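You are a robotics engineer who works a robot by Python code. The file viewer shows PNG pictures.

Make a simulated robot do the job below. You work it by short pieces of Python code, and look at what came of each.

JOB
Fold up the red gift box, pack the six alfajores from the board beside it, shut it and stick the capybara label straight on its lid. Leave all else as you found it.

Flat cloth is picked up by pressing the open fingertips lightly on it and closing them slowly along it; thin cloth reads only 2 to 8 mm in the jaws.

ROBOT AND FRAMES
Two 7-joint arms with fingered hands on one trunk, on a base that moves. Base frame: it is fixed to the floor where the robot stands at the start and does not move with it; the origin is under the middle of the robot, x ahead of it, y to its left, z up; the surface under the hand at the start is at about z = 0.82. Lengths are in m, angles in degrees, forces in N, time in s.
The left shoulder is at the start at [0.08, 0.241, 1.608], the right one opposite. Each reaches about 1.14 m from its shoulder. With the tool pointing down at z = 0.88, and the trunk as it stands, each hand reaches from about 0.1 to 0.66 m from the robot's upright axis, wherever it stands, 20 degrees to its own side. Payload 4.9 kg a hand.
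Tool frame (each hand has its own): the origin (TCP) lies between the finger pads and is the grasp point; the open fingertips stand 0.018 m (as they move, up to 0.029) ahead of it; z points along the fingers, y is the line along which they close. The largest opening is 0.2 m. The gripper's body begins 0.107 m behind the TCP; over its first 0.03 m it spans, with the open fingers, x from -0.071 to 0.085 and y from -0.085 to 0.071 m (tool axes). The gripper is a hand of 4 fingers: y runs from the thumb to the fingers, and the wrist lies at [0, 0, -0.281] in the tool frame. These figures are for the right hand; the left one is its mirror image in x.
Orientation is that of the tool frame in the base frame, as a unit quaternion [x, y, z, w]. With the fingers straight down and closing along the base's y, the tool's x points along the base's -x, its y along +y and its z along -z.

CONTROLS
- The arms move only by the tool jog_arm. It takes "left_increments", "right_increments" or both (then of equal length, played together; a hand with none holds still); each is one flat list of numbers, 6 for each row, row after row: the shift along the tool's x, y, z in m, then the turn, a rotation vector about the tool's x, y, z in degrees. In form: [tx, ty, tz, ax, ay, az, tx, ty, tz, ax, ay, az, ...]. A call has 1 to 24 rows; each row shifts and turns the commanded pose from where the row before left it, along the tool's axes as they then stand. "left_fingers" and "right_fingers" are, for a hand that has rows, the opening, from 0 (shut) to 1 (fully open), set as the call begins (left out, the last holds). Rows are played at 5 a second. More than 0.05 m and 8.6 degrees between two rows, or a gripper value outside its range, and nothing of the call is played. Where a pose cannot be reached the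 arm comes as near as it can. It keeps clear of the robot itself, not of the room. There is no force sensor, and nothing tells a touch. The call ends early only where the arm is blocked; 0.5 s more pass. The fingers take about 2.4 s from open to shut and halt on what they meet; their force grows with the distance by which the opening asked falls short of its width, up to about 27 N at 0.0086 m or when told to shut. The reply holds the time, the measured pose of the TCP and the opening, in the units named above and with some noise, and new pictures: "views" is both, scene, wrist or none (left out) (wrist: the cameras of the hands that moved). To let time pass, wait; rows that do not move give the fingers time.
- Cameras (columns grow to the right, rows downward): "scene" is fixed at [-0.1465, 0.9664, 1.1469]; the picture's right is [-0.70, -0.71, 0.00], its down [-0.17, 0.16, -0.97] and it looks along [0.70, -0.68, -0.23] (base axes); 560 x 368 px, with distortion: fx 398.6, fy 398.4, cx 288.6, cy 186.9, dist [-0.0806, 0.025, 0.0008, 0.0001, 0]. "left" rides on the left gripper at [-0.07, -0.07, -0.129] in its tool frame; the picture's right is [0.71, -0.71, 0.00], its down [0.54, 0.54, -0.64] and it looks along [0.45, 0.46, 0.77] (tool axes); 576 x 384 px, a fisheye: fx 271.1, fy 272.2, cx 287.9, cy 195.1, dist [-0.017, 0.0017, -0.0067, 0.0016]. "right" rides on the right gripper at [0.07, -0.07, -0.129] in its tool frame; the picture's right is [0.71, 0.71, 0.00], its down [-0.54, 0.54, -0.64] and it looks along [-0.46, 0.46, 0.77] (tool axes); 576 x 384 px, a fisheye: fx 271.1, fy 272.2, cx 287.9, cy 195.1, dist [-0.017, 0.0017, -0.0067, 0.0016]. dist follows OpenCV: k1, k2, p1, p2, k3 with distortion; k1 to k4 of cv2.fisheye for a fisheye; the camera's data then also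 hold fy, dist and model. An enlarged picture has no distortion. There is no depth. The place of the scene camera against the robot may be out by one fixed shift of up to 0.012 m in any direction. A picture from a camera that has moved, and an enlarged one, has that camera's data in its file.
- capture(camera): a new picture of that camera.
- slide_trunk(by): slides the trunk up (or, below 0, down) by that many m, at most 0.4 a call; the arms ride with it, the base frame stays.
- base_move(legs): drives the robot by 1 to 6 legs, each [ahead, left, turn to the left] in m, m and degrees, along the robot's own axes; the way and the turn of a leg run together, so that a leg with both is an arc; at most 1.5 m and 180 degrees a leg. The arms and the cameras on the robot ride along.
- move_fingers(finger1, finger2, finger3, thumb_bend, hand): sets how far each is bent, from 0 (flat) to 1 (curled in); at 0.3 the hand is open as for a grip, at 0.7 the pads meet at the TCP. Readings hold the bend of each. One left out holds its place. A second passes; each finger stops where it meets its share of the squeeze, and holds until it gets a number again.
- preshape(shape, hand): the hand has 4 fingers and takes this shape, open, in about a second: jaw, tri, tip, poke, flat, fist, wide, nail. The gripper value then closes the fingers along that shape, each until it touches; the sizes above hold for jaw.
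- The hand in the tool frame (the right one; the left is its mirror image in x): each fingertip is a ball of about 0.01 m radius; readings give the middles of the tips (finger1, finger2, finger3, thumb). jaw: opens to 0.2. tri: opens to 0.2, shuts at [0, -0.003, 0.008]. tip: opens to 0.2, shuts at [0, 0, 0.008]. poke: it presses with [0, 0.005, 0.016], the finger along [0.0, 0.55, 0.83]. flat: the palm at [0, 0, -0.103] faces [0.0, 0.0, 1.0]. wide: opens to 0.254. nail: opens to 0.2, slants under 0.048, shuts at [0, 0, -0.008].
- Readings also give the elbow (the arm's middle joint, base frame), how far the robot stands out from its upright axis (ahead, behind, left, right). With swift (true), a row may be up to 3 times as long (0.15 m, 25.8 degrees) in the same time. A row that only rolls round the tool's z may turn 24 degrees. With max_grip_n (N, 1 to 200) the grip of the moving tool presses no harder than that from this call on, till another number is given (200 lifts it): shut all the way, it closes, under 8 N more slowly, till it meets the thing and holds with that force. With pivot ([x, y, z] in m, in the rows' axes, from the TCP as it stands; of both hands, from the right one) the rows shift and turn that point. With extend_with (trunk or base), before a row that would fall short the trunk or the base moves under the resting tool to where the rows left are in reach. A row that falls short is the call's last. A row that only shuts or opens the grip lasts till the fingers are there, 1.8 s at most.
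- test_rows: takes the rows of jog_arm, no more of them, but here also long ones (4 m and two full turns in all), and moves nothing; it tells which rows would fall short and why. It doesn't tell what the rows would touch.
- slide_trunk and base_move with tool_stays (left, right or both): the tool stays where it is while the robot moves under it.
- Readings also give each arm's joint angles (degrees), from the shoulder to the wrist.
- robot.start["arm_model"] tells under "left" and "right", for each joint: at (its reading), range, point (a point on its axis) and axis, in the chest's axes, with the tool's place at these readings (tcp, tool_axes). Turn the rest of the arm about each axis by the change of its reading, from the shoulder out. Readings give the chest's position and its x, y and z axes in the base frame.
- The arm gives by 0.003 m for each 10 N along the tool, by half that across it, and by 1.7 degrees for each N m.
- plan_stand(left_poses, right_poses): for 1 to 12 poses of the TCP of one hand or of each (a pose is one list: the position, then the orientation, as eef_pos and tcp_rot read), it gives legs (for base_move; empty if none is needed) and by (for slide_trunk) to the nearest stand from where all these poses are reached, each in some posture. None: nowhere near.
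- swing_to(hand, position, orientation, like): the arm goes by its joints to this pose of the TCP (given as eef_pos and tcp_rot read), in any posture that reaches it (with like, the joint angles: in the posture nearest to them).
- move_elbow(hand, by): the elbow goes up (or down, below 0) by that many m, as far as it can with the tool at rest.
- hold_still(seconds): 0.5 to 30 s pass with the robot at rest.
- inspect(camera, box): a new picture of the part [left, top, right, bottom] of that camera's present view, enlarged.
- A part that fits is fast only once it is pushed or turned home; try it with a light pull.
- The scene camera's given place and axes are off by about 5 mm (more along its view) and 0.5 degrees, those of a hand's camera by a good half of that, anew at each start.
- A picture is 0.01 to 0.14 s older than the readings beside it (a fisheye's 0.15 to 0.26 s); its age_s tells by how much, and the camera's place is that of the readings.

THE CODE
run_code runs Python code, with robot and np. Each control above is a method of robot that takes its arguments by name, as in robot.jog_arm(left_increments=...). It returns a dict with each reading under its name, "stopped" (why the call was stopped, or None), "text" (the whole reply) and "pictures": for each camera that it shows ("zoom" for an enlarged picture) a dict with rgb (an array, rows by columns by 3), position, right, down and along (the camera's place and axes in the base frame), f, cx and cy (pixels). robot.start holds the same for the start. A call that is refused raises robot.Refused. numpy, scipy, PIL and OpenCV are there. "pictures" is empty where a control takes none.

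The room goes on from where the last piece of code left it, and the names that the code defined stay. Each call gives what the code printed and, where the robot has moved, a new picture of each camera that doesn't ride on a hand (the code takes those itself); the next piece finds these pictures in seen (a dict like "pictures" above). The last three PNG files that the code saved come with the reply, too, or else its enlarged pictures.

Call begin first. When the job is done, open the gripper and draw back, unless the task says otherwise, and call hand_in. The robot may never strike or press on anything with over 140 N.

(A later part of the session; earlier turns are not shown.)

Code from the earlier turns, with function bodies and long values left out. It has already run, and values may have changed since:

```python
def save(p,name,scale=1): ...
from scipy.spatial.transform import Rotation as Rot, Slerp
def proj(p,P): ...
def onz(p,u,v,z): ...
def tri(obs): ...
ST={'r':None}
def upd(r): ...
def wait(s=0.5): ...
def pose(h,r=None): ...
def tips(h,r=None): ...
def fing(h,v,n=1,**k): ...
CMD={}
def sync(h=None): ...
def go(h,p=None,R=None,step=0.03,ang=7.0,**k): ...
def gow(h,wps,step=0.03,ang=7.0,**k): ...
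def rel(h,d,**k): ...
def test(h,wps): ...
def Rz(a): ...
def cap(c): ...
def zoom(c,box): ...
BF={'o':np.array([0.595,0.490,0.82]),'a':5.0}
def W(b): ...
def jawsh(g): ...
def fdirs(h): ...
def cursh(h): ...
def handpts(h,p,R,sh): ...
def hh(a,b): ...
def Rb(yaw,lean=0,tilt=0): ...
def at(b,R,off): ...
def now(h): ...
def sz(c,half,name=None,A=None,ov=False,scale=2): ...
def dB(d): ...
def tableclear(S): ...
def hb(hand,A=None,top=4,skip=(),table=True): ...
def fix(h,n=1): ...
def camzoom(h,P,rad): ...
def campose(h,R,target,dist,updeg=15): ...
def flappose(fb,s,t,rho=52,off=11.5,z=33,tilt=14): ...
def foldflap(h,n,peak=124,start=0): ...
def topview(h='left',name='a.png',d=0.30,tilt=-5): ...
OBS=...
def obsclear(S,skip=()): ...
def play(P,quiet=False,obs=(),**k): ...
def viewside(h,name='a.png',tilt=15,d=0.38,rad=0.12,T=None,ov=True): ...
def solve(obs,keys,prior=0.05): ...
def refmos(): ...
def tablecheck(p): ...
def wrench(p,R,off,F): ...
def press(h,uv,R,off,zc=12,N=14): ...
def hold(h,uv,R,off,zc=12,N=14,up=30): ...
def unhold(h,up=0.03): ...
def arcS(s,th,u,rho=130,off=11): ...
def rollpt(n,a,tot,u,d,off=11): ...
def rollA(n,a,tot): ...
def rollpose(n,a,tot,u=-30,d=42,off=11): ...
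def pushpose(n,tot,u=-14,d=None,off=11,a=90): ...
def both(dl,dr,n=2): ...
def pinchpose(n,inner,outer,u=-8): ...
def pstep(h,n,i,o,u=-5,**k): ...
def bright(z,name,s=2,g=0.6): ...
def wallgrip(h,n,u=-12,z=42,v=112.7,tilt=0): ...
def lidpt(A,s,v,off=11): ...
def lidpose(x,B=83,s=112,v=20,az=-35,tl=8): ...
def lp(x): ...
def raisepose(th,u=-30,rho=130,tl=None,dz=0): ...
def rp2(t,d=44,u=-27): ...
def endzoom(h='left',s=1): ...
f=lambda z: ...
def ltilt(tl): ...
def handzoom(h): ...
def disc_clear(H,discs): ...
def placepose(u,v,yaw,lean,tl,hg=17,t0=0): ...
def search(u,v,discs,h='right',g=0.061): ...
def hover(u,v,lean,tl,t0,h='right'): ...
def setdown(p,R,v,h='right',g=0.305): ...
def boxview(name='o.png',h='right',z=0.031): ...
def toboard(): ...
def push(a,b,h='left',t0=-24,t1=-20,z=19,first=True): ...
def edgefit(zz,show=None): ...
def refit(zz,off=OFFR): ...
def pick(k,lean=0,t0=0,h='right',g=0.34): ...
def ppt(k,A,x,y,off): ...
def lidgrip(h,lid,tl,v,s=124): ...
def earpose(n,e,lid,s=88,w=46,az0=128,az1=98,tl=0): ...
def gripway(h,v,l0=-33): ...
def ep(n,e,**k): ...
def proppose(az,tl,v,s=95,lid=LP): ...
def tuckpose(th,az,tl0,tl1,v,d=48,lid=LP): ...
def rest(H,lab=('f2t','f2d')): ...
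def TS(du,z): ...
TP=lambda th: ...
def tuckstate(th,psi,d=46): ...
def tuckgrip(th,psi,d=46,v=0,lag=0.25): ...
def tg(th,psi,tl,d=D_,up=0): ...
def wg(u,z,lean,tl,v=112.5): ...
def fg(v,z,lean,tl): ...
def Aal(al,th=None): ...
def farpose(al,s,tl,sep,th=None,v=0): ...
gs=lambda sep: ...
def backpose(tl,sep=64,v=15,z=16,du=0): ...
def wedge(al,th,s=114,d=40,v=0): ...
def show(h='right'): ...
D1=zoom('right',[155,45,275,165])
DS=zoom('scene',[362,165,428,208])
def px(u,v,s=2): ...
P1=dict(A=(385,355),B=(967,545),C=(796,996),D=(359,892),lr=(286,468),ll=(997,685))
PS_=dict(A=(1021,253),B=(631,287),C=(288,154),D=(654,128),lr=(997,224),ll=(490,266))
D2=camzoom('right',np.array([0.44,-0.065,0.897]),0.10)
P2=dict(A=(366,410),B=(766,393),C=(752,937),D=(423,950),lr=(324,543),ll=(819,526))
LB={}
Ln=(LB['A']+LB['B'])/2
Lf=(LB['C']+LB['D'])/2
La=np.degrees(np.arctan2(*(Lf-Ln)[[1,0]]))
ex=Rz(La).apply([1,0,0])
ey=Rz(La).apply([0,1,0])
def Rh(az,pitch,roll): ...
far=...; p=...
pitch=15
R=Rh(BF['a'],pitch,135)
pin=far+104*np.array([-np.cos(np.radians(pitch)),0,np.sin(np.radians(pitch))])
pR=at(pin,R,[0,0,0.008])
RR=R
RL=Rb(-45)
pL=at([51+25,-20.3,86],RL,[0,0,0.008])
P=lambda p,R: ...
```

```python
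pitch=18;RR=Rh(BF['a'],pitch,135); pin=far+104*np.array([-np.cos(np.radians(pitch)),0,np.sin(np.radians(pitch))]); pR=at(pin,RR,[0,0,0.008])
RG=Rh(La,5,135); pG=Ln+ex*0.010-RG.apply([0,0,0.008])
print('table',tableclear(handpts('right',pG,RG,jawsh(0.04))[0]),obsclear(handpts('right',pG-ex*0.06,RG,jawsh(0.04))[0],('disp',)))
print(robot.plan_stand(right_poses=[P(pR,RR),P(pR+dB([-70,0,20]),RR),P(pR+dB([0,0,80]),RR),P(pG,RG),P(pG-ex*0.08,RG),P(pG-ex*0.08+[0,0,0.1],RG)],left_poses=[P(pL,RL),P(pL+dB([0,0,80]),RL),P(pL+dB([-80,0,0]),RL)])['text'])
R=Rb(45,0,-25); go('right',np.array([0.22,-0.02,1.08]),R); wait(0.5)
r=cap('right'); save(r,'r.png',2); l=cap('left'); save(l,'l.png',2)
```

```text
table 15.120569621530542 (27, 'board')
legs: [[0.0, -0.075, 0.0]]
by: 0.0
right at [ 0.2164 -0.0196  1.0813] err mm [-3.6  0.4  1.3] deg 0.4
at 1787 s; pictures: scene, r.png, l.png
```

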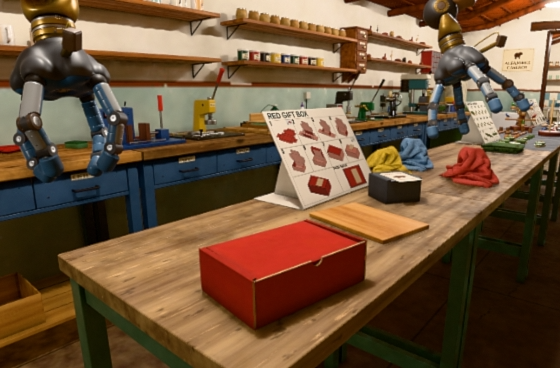

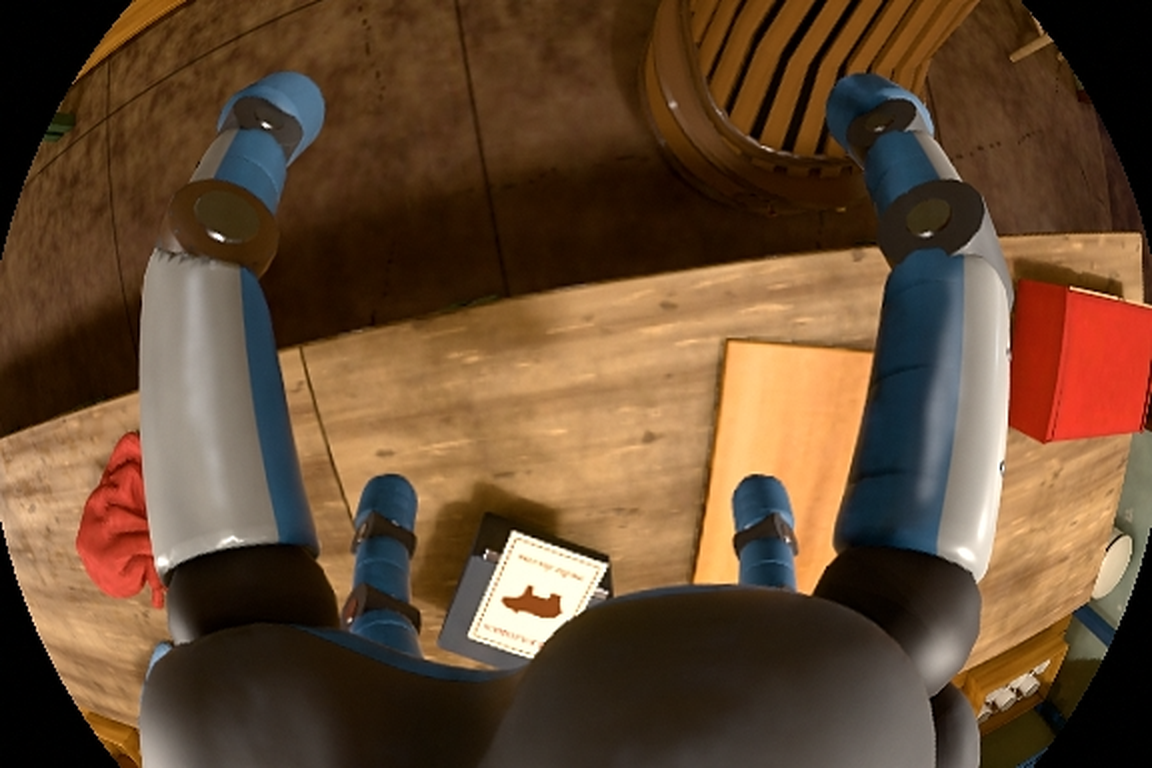

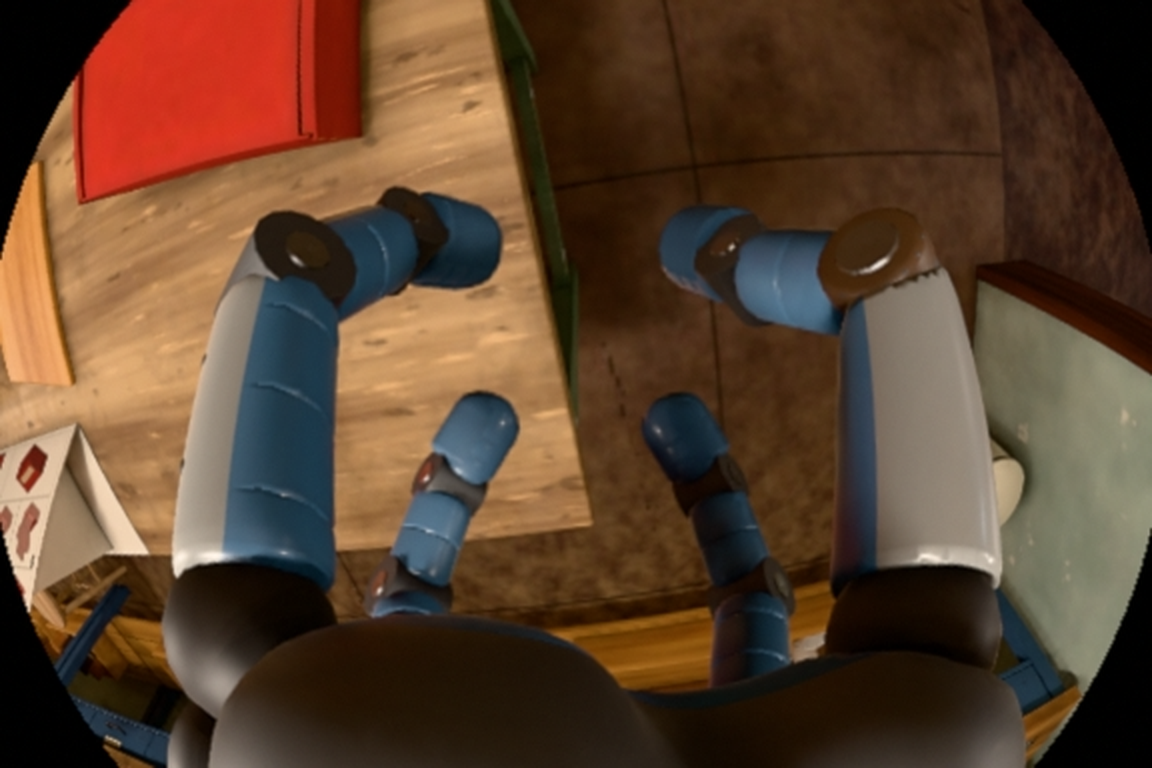

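```python
r=upd(robot.base_move(legs=[[-0.13,0,0]])); print(r['stopped'],r['robot x, y, heading']); wait(0.5); sync('right'); sync('left')
print(pose('right')[0],pose('left')[0],ST['r']['right_joint angles'])
up=np.array([0,0,1.])
wp=[(np.array([0.25,0.03,1.05]),Rh(La,45,135)),(pG-ex*0.07+up*0.07,RG),(pG-ex*0.07,RG),(pG,RG),(pG+up*0.06-ex*0.02,Rh(La,10,135)),(np.array([0.3,0.25,1.0]),Rh(-10,18,135)),(pR+up*0.07,RR),(pR,RR),(pR+dB([-70,0,20]),RR)]
print(test('right',wp))
print((Rh(La,45,135).inv()*CMD['right'][1]).magnitude()*57.3)
print(test('left',[(pL+up*0.1,RL),(pL,RL),(pL+dB([-80,0,0]),RL)]))
```

```text
None [-0.2965, 0.4406, 5.1]
[ 0.0905 -0.0303  1.0807] [0.3508 0.7847 1.0419] [82.1, 101.9, -128.1, 118.5, 100.5, -70.1, -9.2]
every row is in reach
right fingertips at the last pose, as now bent (base frame): [[0.203, 0.45, 1.02], [0.155, 0.454, 0.872], [0.166, 0.609, 0.871], [0.214, 0.606, 1.019]]
157.78933835142098
every row is in reach
left fingertips at the last pose, as now bent (base frame): [[0.26, 0.494, 0.904], [0.323, 0.489, 0.905], [0.328, 0.552, 0.905], [0.265, 0.557, 0.905]]
at 1789 s; pictures: scene
```

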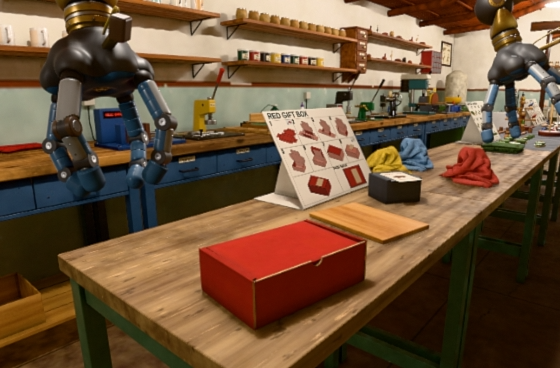

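```python
gow('right',[(np.array([0.22,0.03,1.08]),Rh(La,45,135))],right_fingers=0.2)
print(ST['r']['right_joint angles'],ST['r']['right_elbow'])
gow('right',[(pG-ex*0.07+up*0.07,RG),(pG-ex*0.06+up*0.0,RG)],step=0.02); wait(1.0); fix('right')
print(ST['r']['right_joint angles'],ST['r']['right_elbow'])
def Lf_(X): return np.round(np.c_[(np.atleast_2d(X)-Ln)@ex,(np.atleast_2d(X)-Ln)@ey,(np.atleast_2d(X)-Ln)[:,2]]*1000,1)
print(Lf_(tips('right')))
D3=camzoom('right',Ln+ex*0.02,0.11); save(D3,'d.png',2)
zs=zoom('scene',[350,140,490,232]); save(zs,'s.png',2)
```

```text
right at [0.2182 0.0312 1.08  ] err mm [-1.8  1.2  0. ] deg 0.4
[72.8, 94.2, -146.1, 141.5, 2.0, -80.9, -94.4] [-0.0073, -0.1958, 1.5372]
right at [ 0.3446 -0.0167  0.8957] err mm [-0.1  0.2  0.3] deg 0.2
right fixed [-0.2 -0.4  0. ] deg 0.2
[81.2, 49.6, -144.8, 84.4, -56.6, -79.2, -92.0] [-0.0969, -0.0924, 1.2269]
[[-48.8 -20.7  20.7]
 [-52.3 -20.9 -20.5]
 [-51.8  20.6 -21.5]
 [-48.1  20.8  20.7]]
at 1799 s; pictures: scene, d.png, s.png
```

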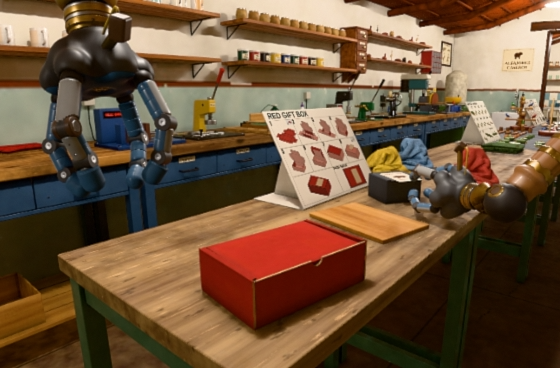

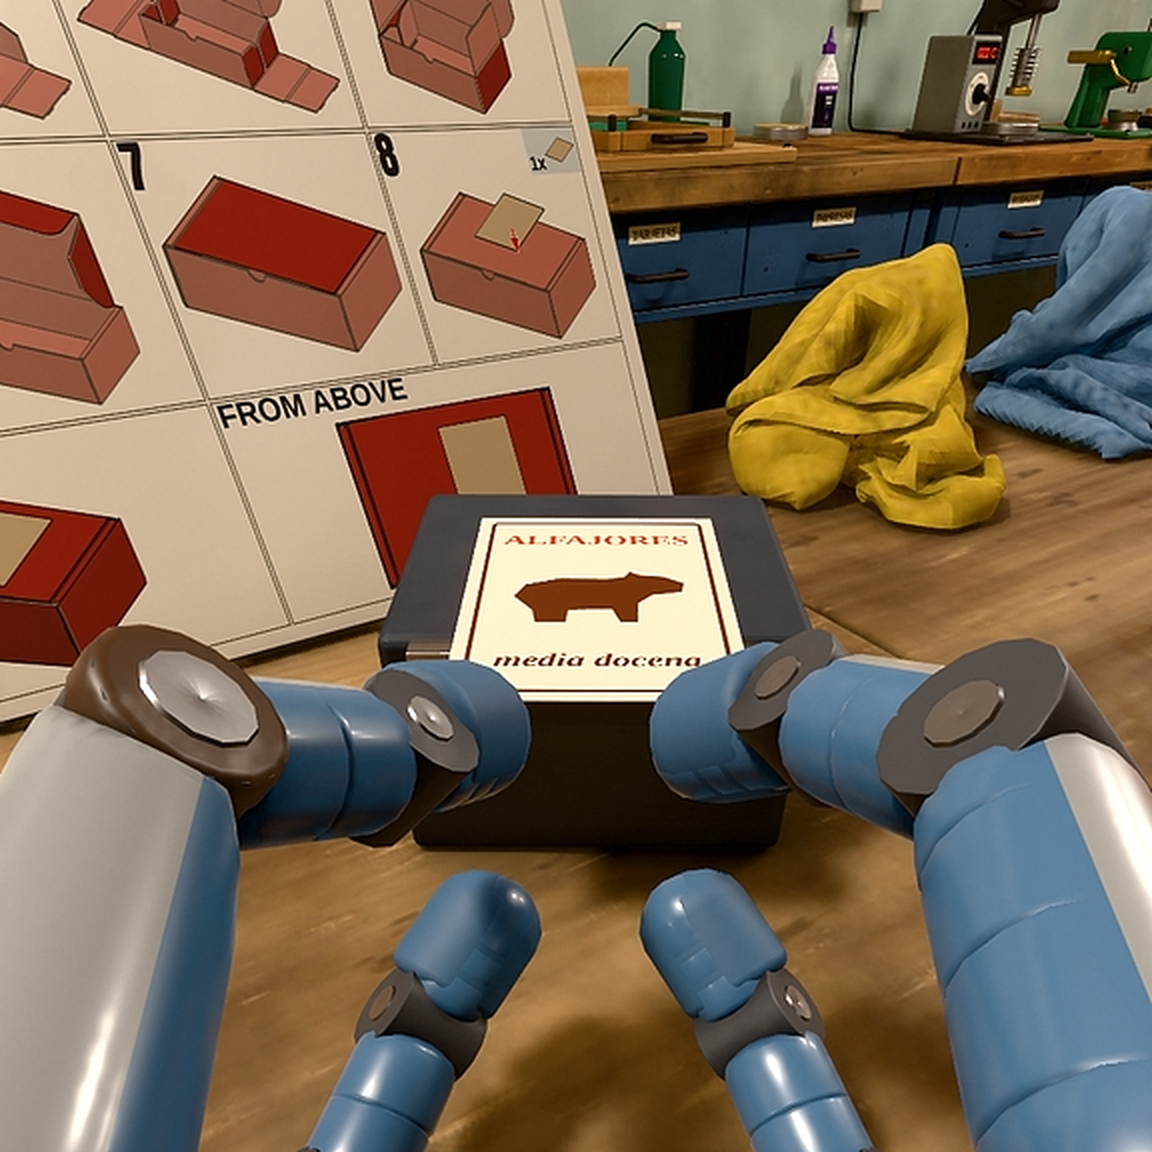

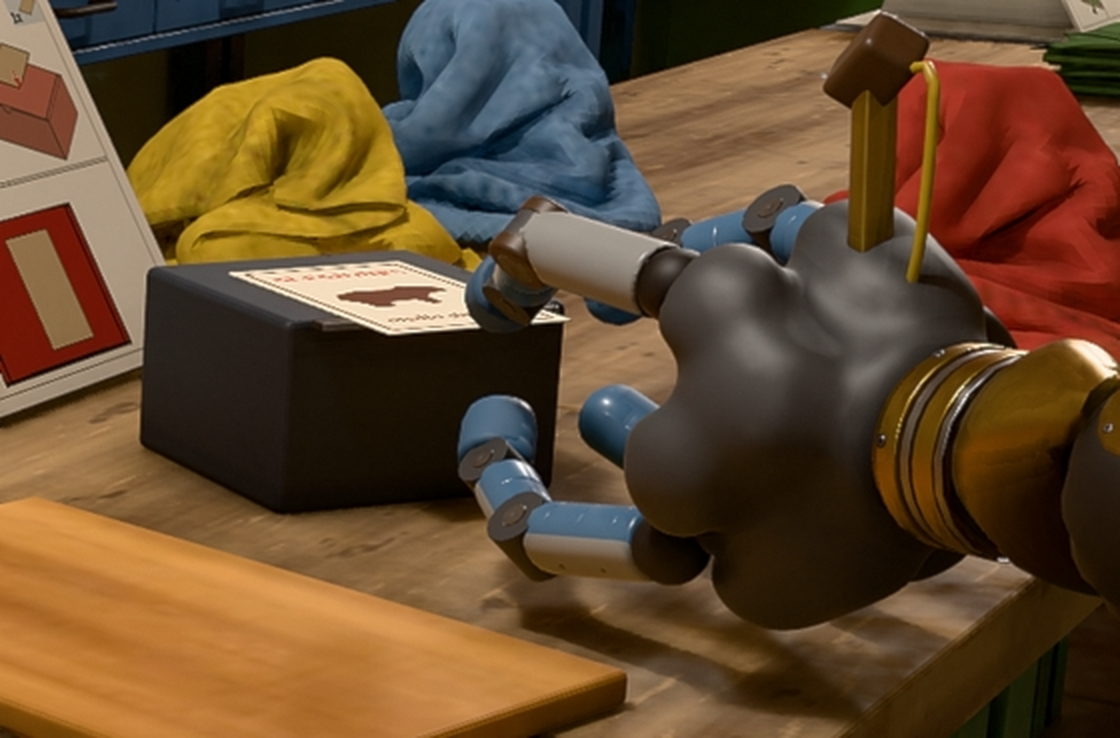

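```python
for k in 'ABCD': print(k,(proj(D3,LB[k])+0.5)*2-0.5)
print('near mid',(proj(D3,Ln)+0.5)*2-0.5)
for nm,uv in dict(C=(482,517),D=(711,518),N=(590,701),Ledge=(449,659),Redge=(744,649)).items(): print(nm,Lf_(onz(D3,*px(*uv),0.8947)))
print(Lf_(D3['position']))
for k,uv in dict(C=(482,517),D=(711,518)).items(): print(k,Lf_(tri([(D2,*px(*P2[k])),(D3,*px(*uv))])[0]))
```

```text
A [742.4625 708.1571]
B [425.1663 709.0204]
C [472.545  524.2086]
D [701.1394 525.1314]
near mid [583.8295 708.5887]
C [[120.6  35.7   0. ]]
D [[121.2 -42.2   0. ]]
N [[ 3.4 -1.5  0. ]]
Ledge [[23.4 35.1  0. ]]
Redge [[ 29.9 -42.1   0. ]]
[[-180.    -1.7  110.4]]
C [[113.1  36.7   2.9]]
D [[113.3 -39.2   2.8]]
at 1799 s; pictures: none, as the robot has not moved
```

```python
OBS_disp=OBS['disp']; 
dp=CMD['right'][0]-pose('right')[0]; print(dp)
go('right',CMD['right'][0]+ex*0.060-ey*0.001+up*0.001,step=0.01,obs=('disp',),quiet=True); wait(0.5)
fing('right',0.11,2); wait(0.8)
print(Lf_(tips('right')))
D4=camzoom('right',Ln+ex*0.03,0.08); save(D4,'d.png',2)
zs=zoom('scene',[375,155,465,214]); save(zs,'s.png',2)
```

```text
[ 0.0002  0.0004 -0.    ]
[[ 11.  -15.6  14. ]
 [  7.8 -14.9 -14.5]
 [  7.4  13.4 -14.4]
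 [ 10.   14.6  13.7]]
at 1804 s; pictures: scene, d.png, s.png
```

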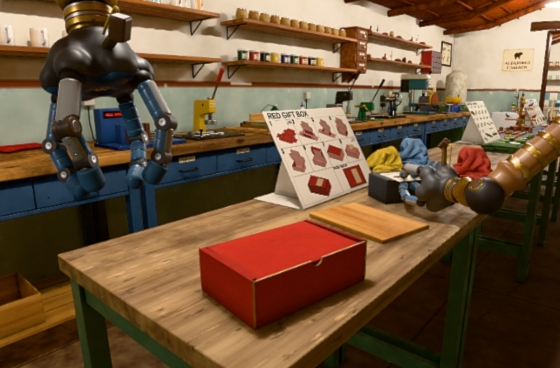

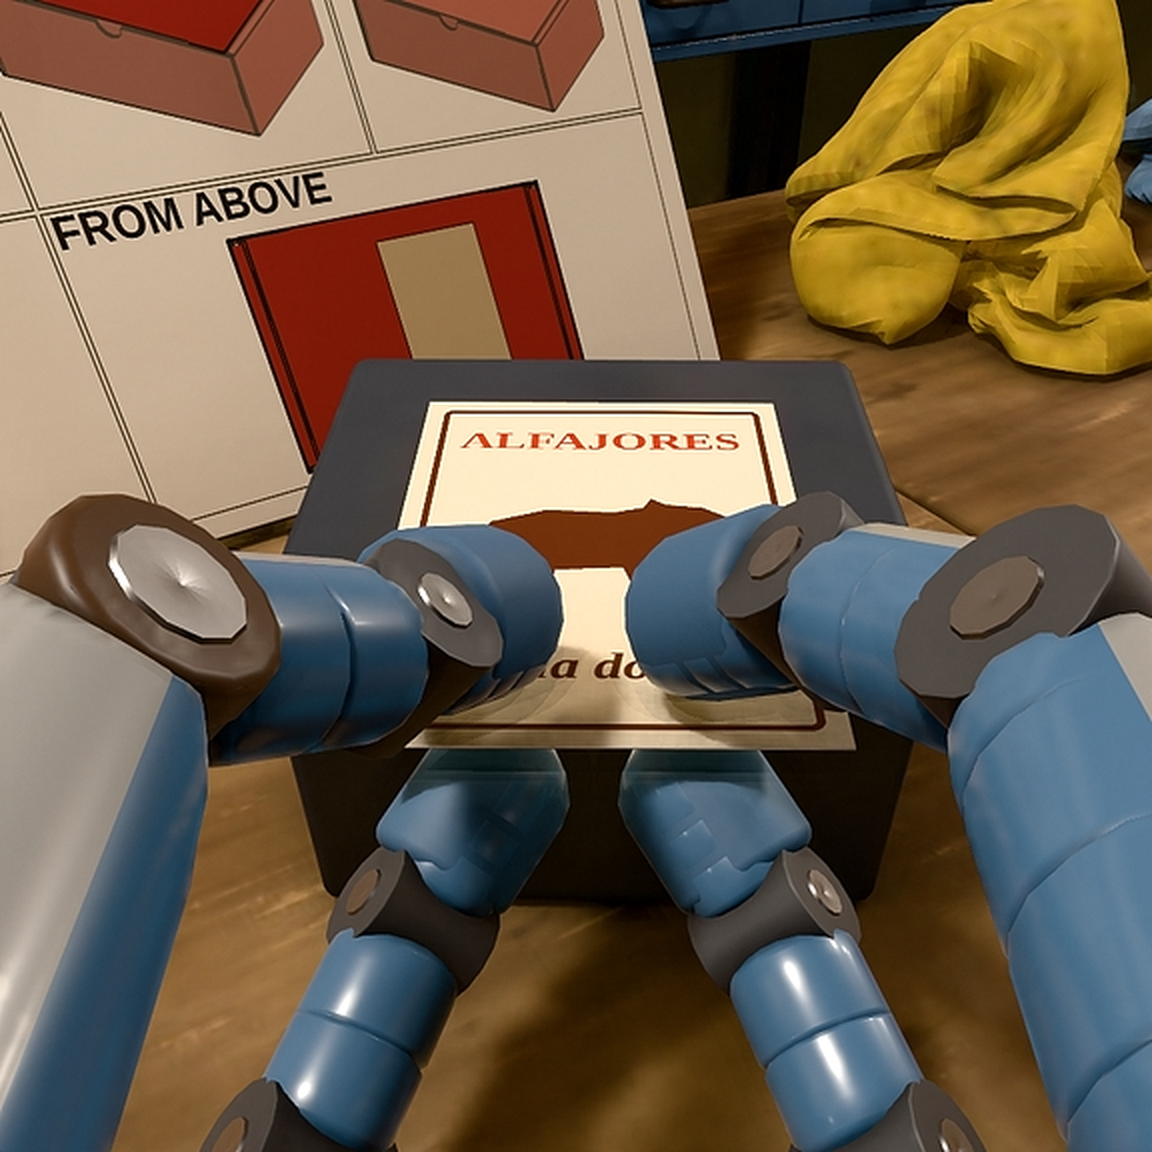

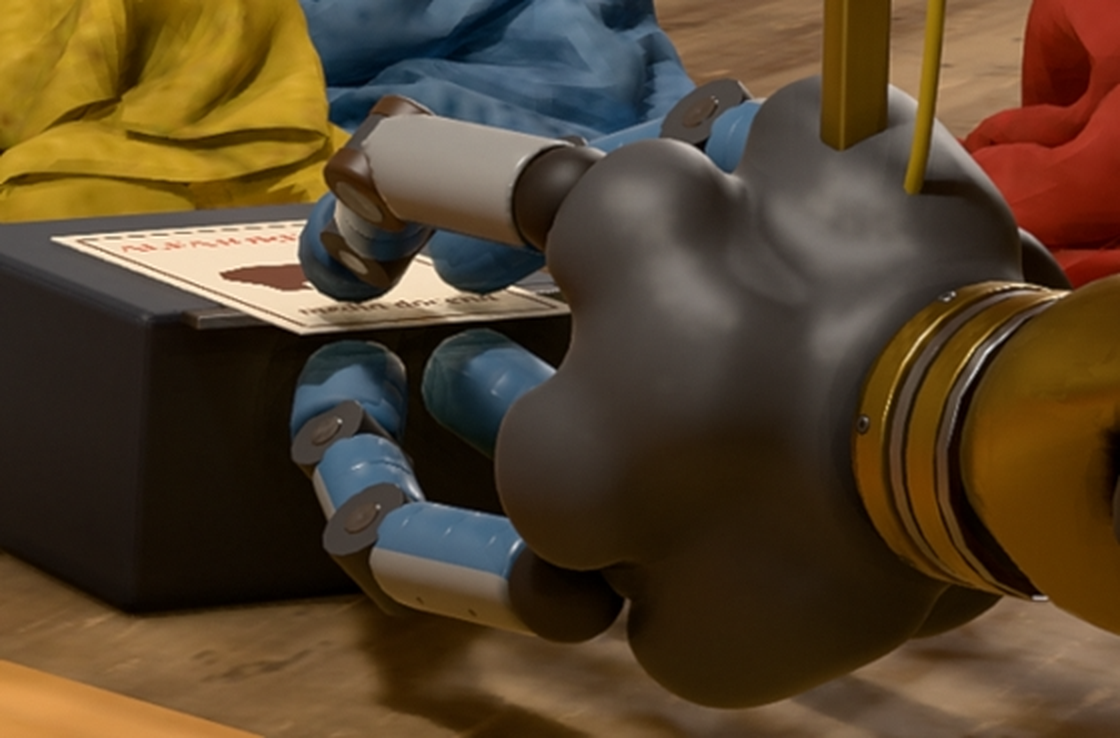

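```python
rel('right',ex*0.0015+up*0.001,obs=('disp',),quiet=True)
fing('right',0.0,4,max_grip_n=7); wait(1.5)
print(Lf_(tips('right')),ST['r']['right_finger_gap'],ST['r']['right_fingertips'])
D5=camzoom('right',Ln+ex*0.03,0.08); save(D5,'d.png',2)
zs=zoom('scene',[365,155,455,214]); save(zs,'s.png',2)
```

```text
[[11.9 -8.5  9.3]
 [11.1 -8.9 -7.9]
 [11.7  7.2 -7. ]
 [12.3  7.3  8.6]] 0.0022 [[0.0118, -0.0007, 0.0074], [-0.0001, 0.0117, 0.0081], [-0.0108, -0.0003, 0.0087], [0.0002, -0.0114, 0.0079]]
at 1807 s; pictures: scene, d.png, s.png
```

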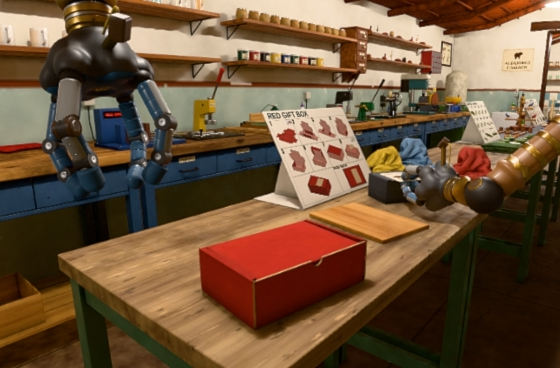

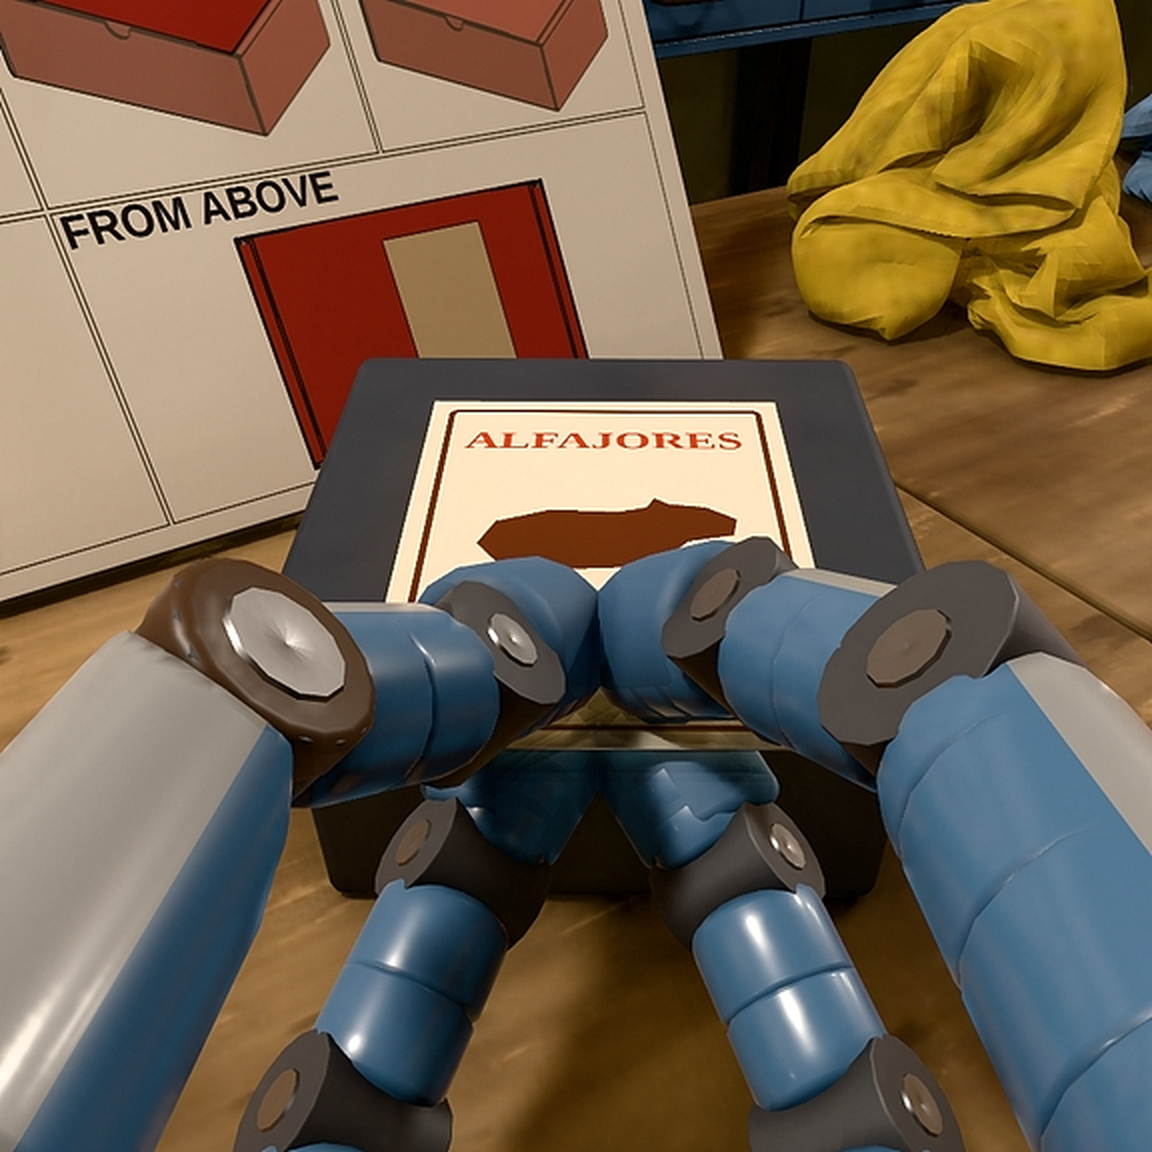

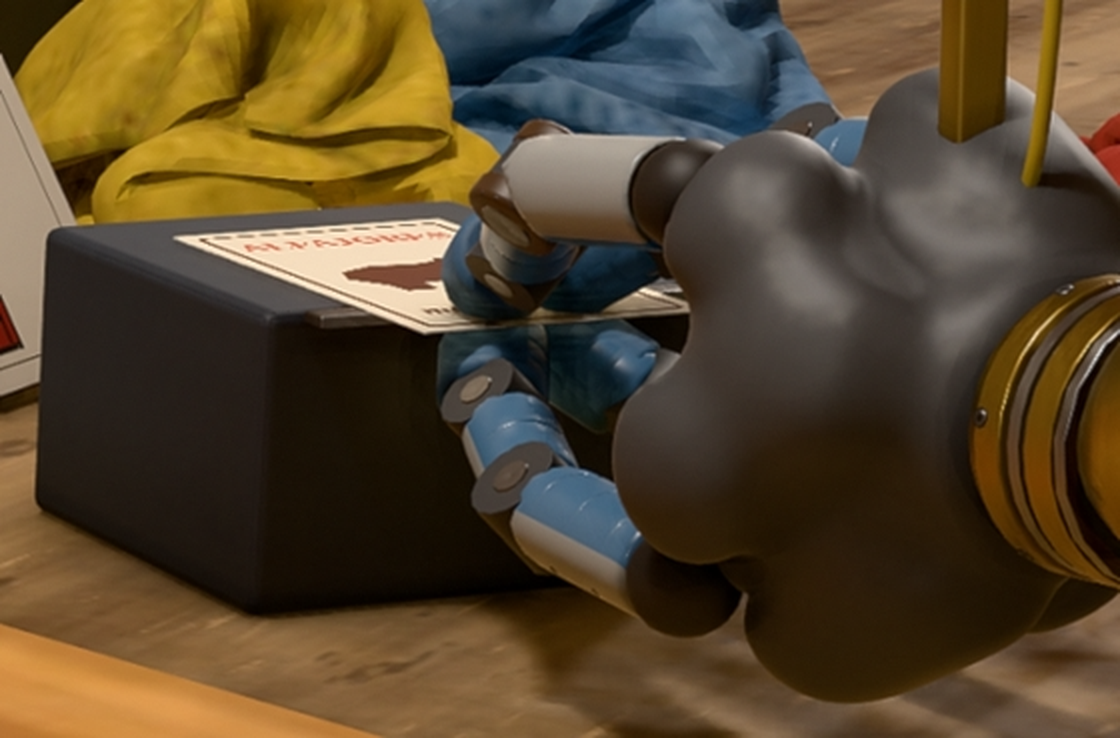

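```python
rel('right',up*0.010-ex*0.001,step=0.002,obs=('disp',),quiet=True); wait(0.8)
print(Lf_(tips('right')),ST['r']['right_finger_gap'])
D6=camzoom('right',Ln+ex*0.03+up*0.01,0.08); save(D6,'d.png',2)
zs=zoom('scene',[365,155,455,214]); save(zs,'s.png',2)
```

```text
[[11.8 -9.8 20.3]
 [11.2 -9.1  4.4]
 [11.8  6.3  4.6]
 [12.7  6.1 19.9]] 0.002
at 1810 s; pictures: scene, d.png, s.png
```

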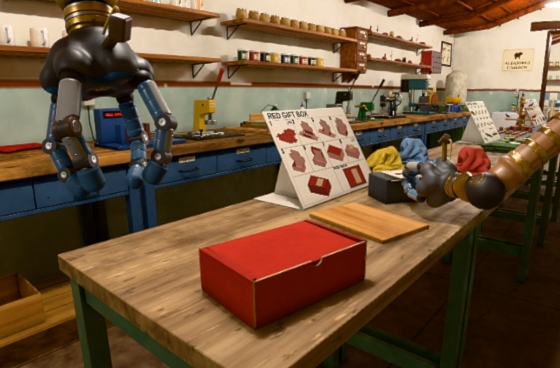

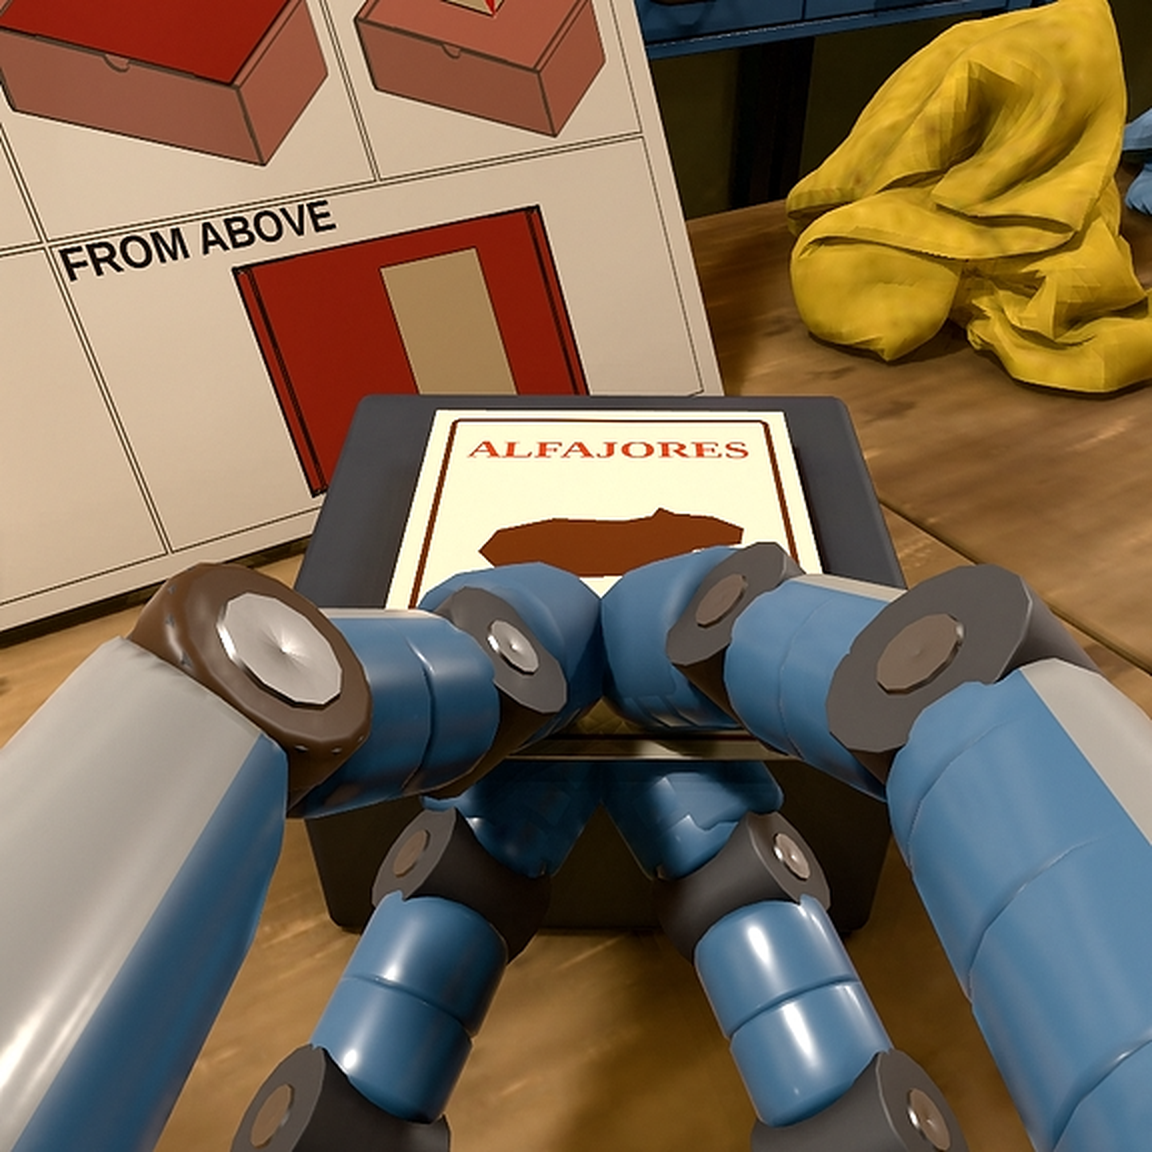

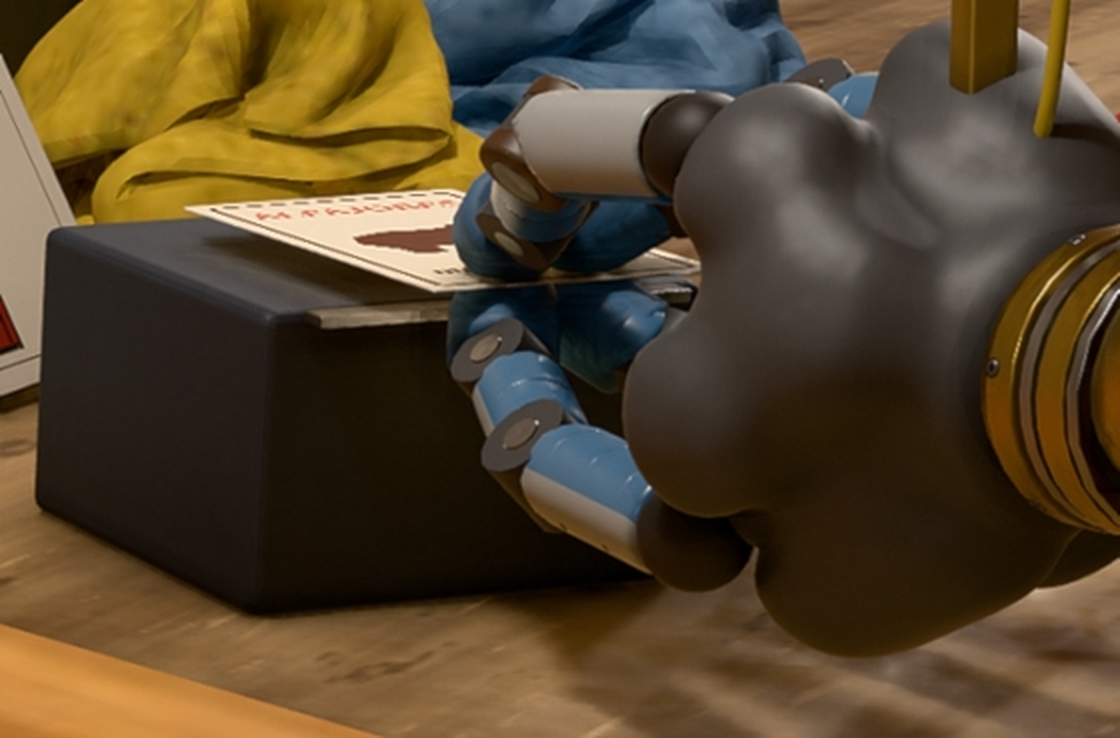

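```python
rel('right',up*0.05-ex*0.01,step=0.01,obs=('disp',),quiet=True)
wp=[(np.array([0.32,0.10,1.0]),Rh(-20,12,135)),(np.array([0.3,0.25,1.0]),Rh(-10,18,135)),(pR+up*0.06,RR)]
print(test('right',wp+[(pR,RR),(pR+dB([-70,0,20]),RR)])[:100])
HL=now('left'); print(hh(handpts('right',*wp[-1],cursh('right')),HL))
gow('right',wp,step=0.02,ang=4); wait(1.0)
print(ST['r']['right_joint angles'],ST['r']['right_elbow'],ST['r']['right_finger_gap'])
E1=camzoom('right',W(np.array([0.02,-0.01,0.10])),0.14); save(E1,'d.png',2)
ES=sz([0,-10,100],160,'s.png')
```

```text
every row is in reach
right fingertips at the last pose, as now bent (base frame): [[0.184, 0.521, 0
(181, 'f4m', 'f1m')
right at [0.2444 0.5243 0.9889] err mm [-3.3 -1.3 -0.2] deg 0.3
[56.1, 19.5, -131.2, 103.8, -57.7, -86.4, -136.6] [-0.0948, 0.1347, 1.1149] 0.0015
at 1821 s; pictures: scene, d.png, s.png
```

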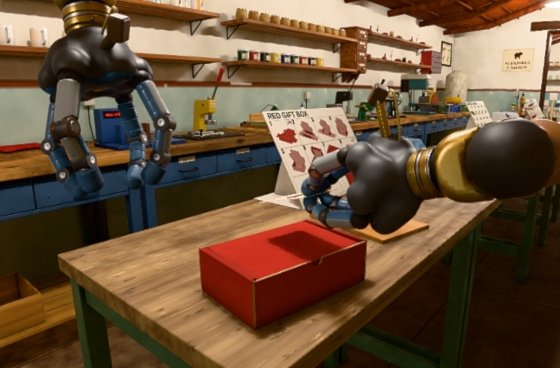

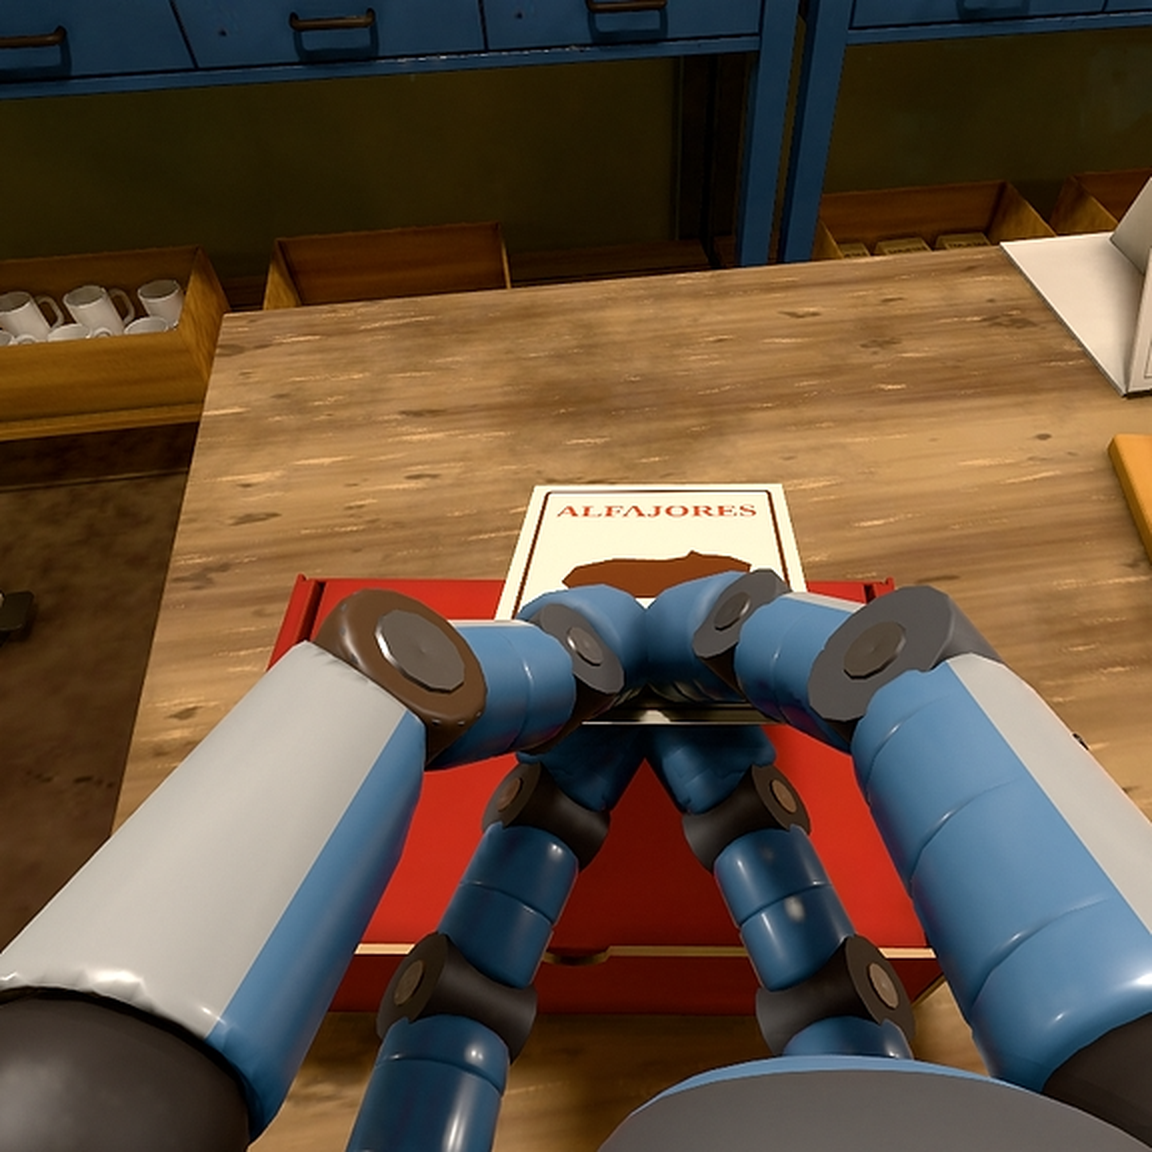

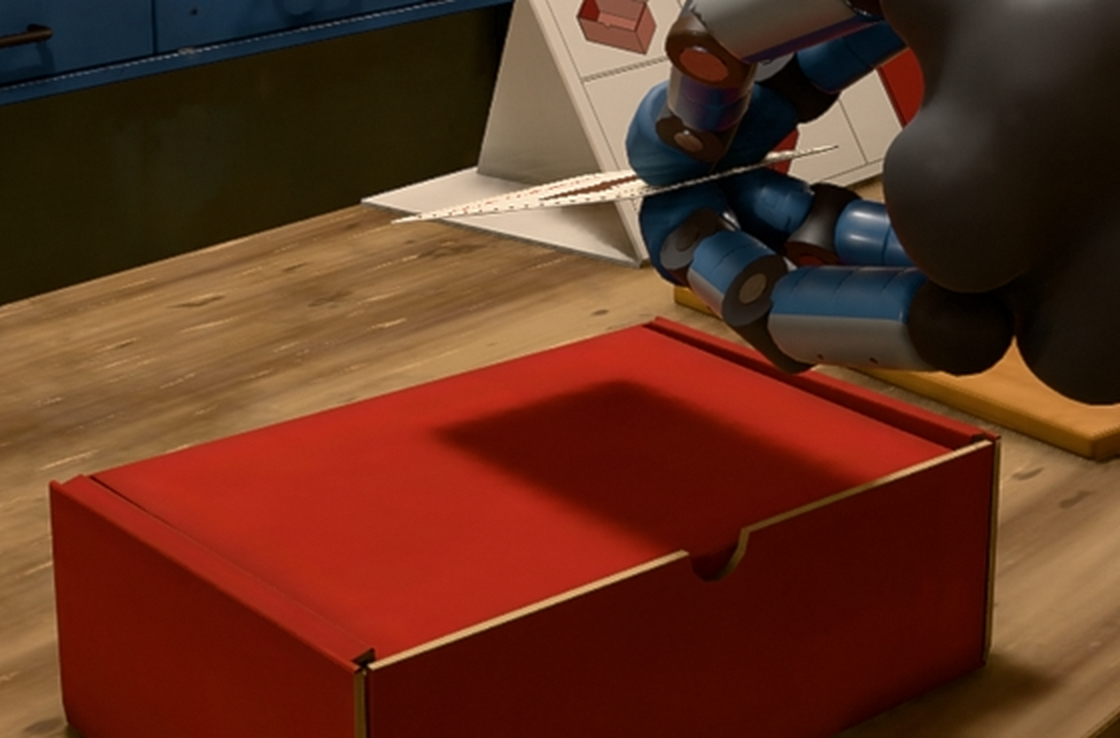

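```python
RLv=Rb(-45,180,12); pv=at([105,-18,215],RLv,[0,0,0.008])
HR=now('right')
wl=[(at([120,120,230],RLv,[0,0,0.008]),RLv),(pv,RLv)]
for q,Rq in wl: print(hh(handpts('left',q,Rq,jawsh(0.2)),HR))
print(test('left',wl)[:100])
gow('left',wl,step=0.02,left_fingers=0.75); wait(1.0)
print(ST['r']['left_joint angles'],ST['r']['left_elbow'])
l=cap('left'); save(l,'l.png',2)
EL=camzoom('left',W(np.array([0.02,-0.01,0.10])),0.15); save(EL,'el.png',2)
```

```text
(102, 'f1t', 'f4d')
(88, 'f1t', 'f1d')
every row is in reach
left fingertips at the last pose, as now bent (base frame): [[0.369, 0.488, 1.
left at [0.4054 0.5168 1.0429] err mm [1.8 0.8 0.1] deg 0.3
[10.7, 87.9, -119.2, 69.3, 108.5, -70.3, -1.4] [0.1967, 0.776, 1.5078]
at 1826 s; pictures: scene, l.png, el.png
```

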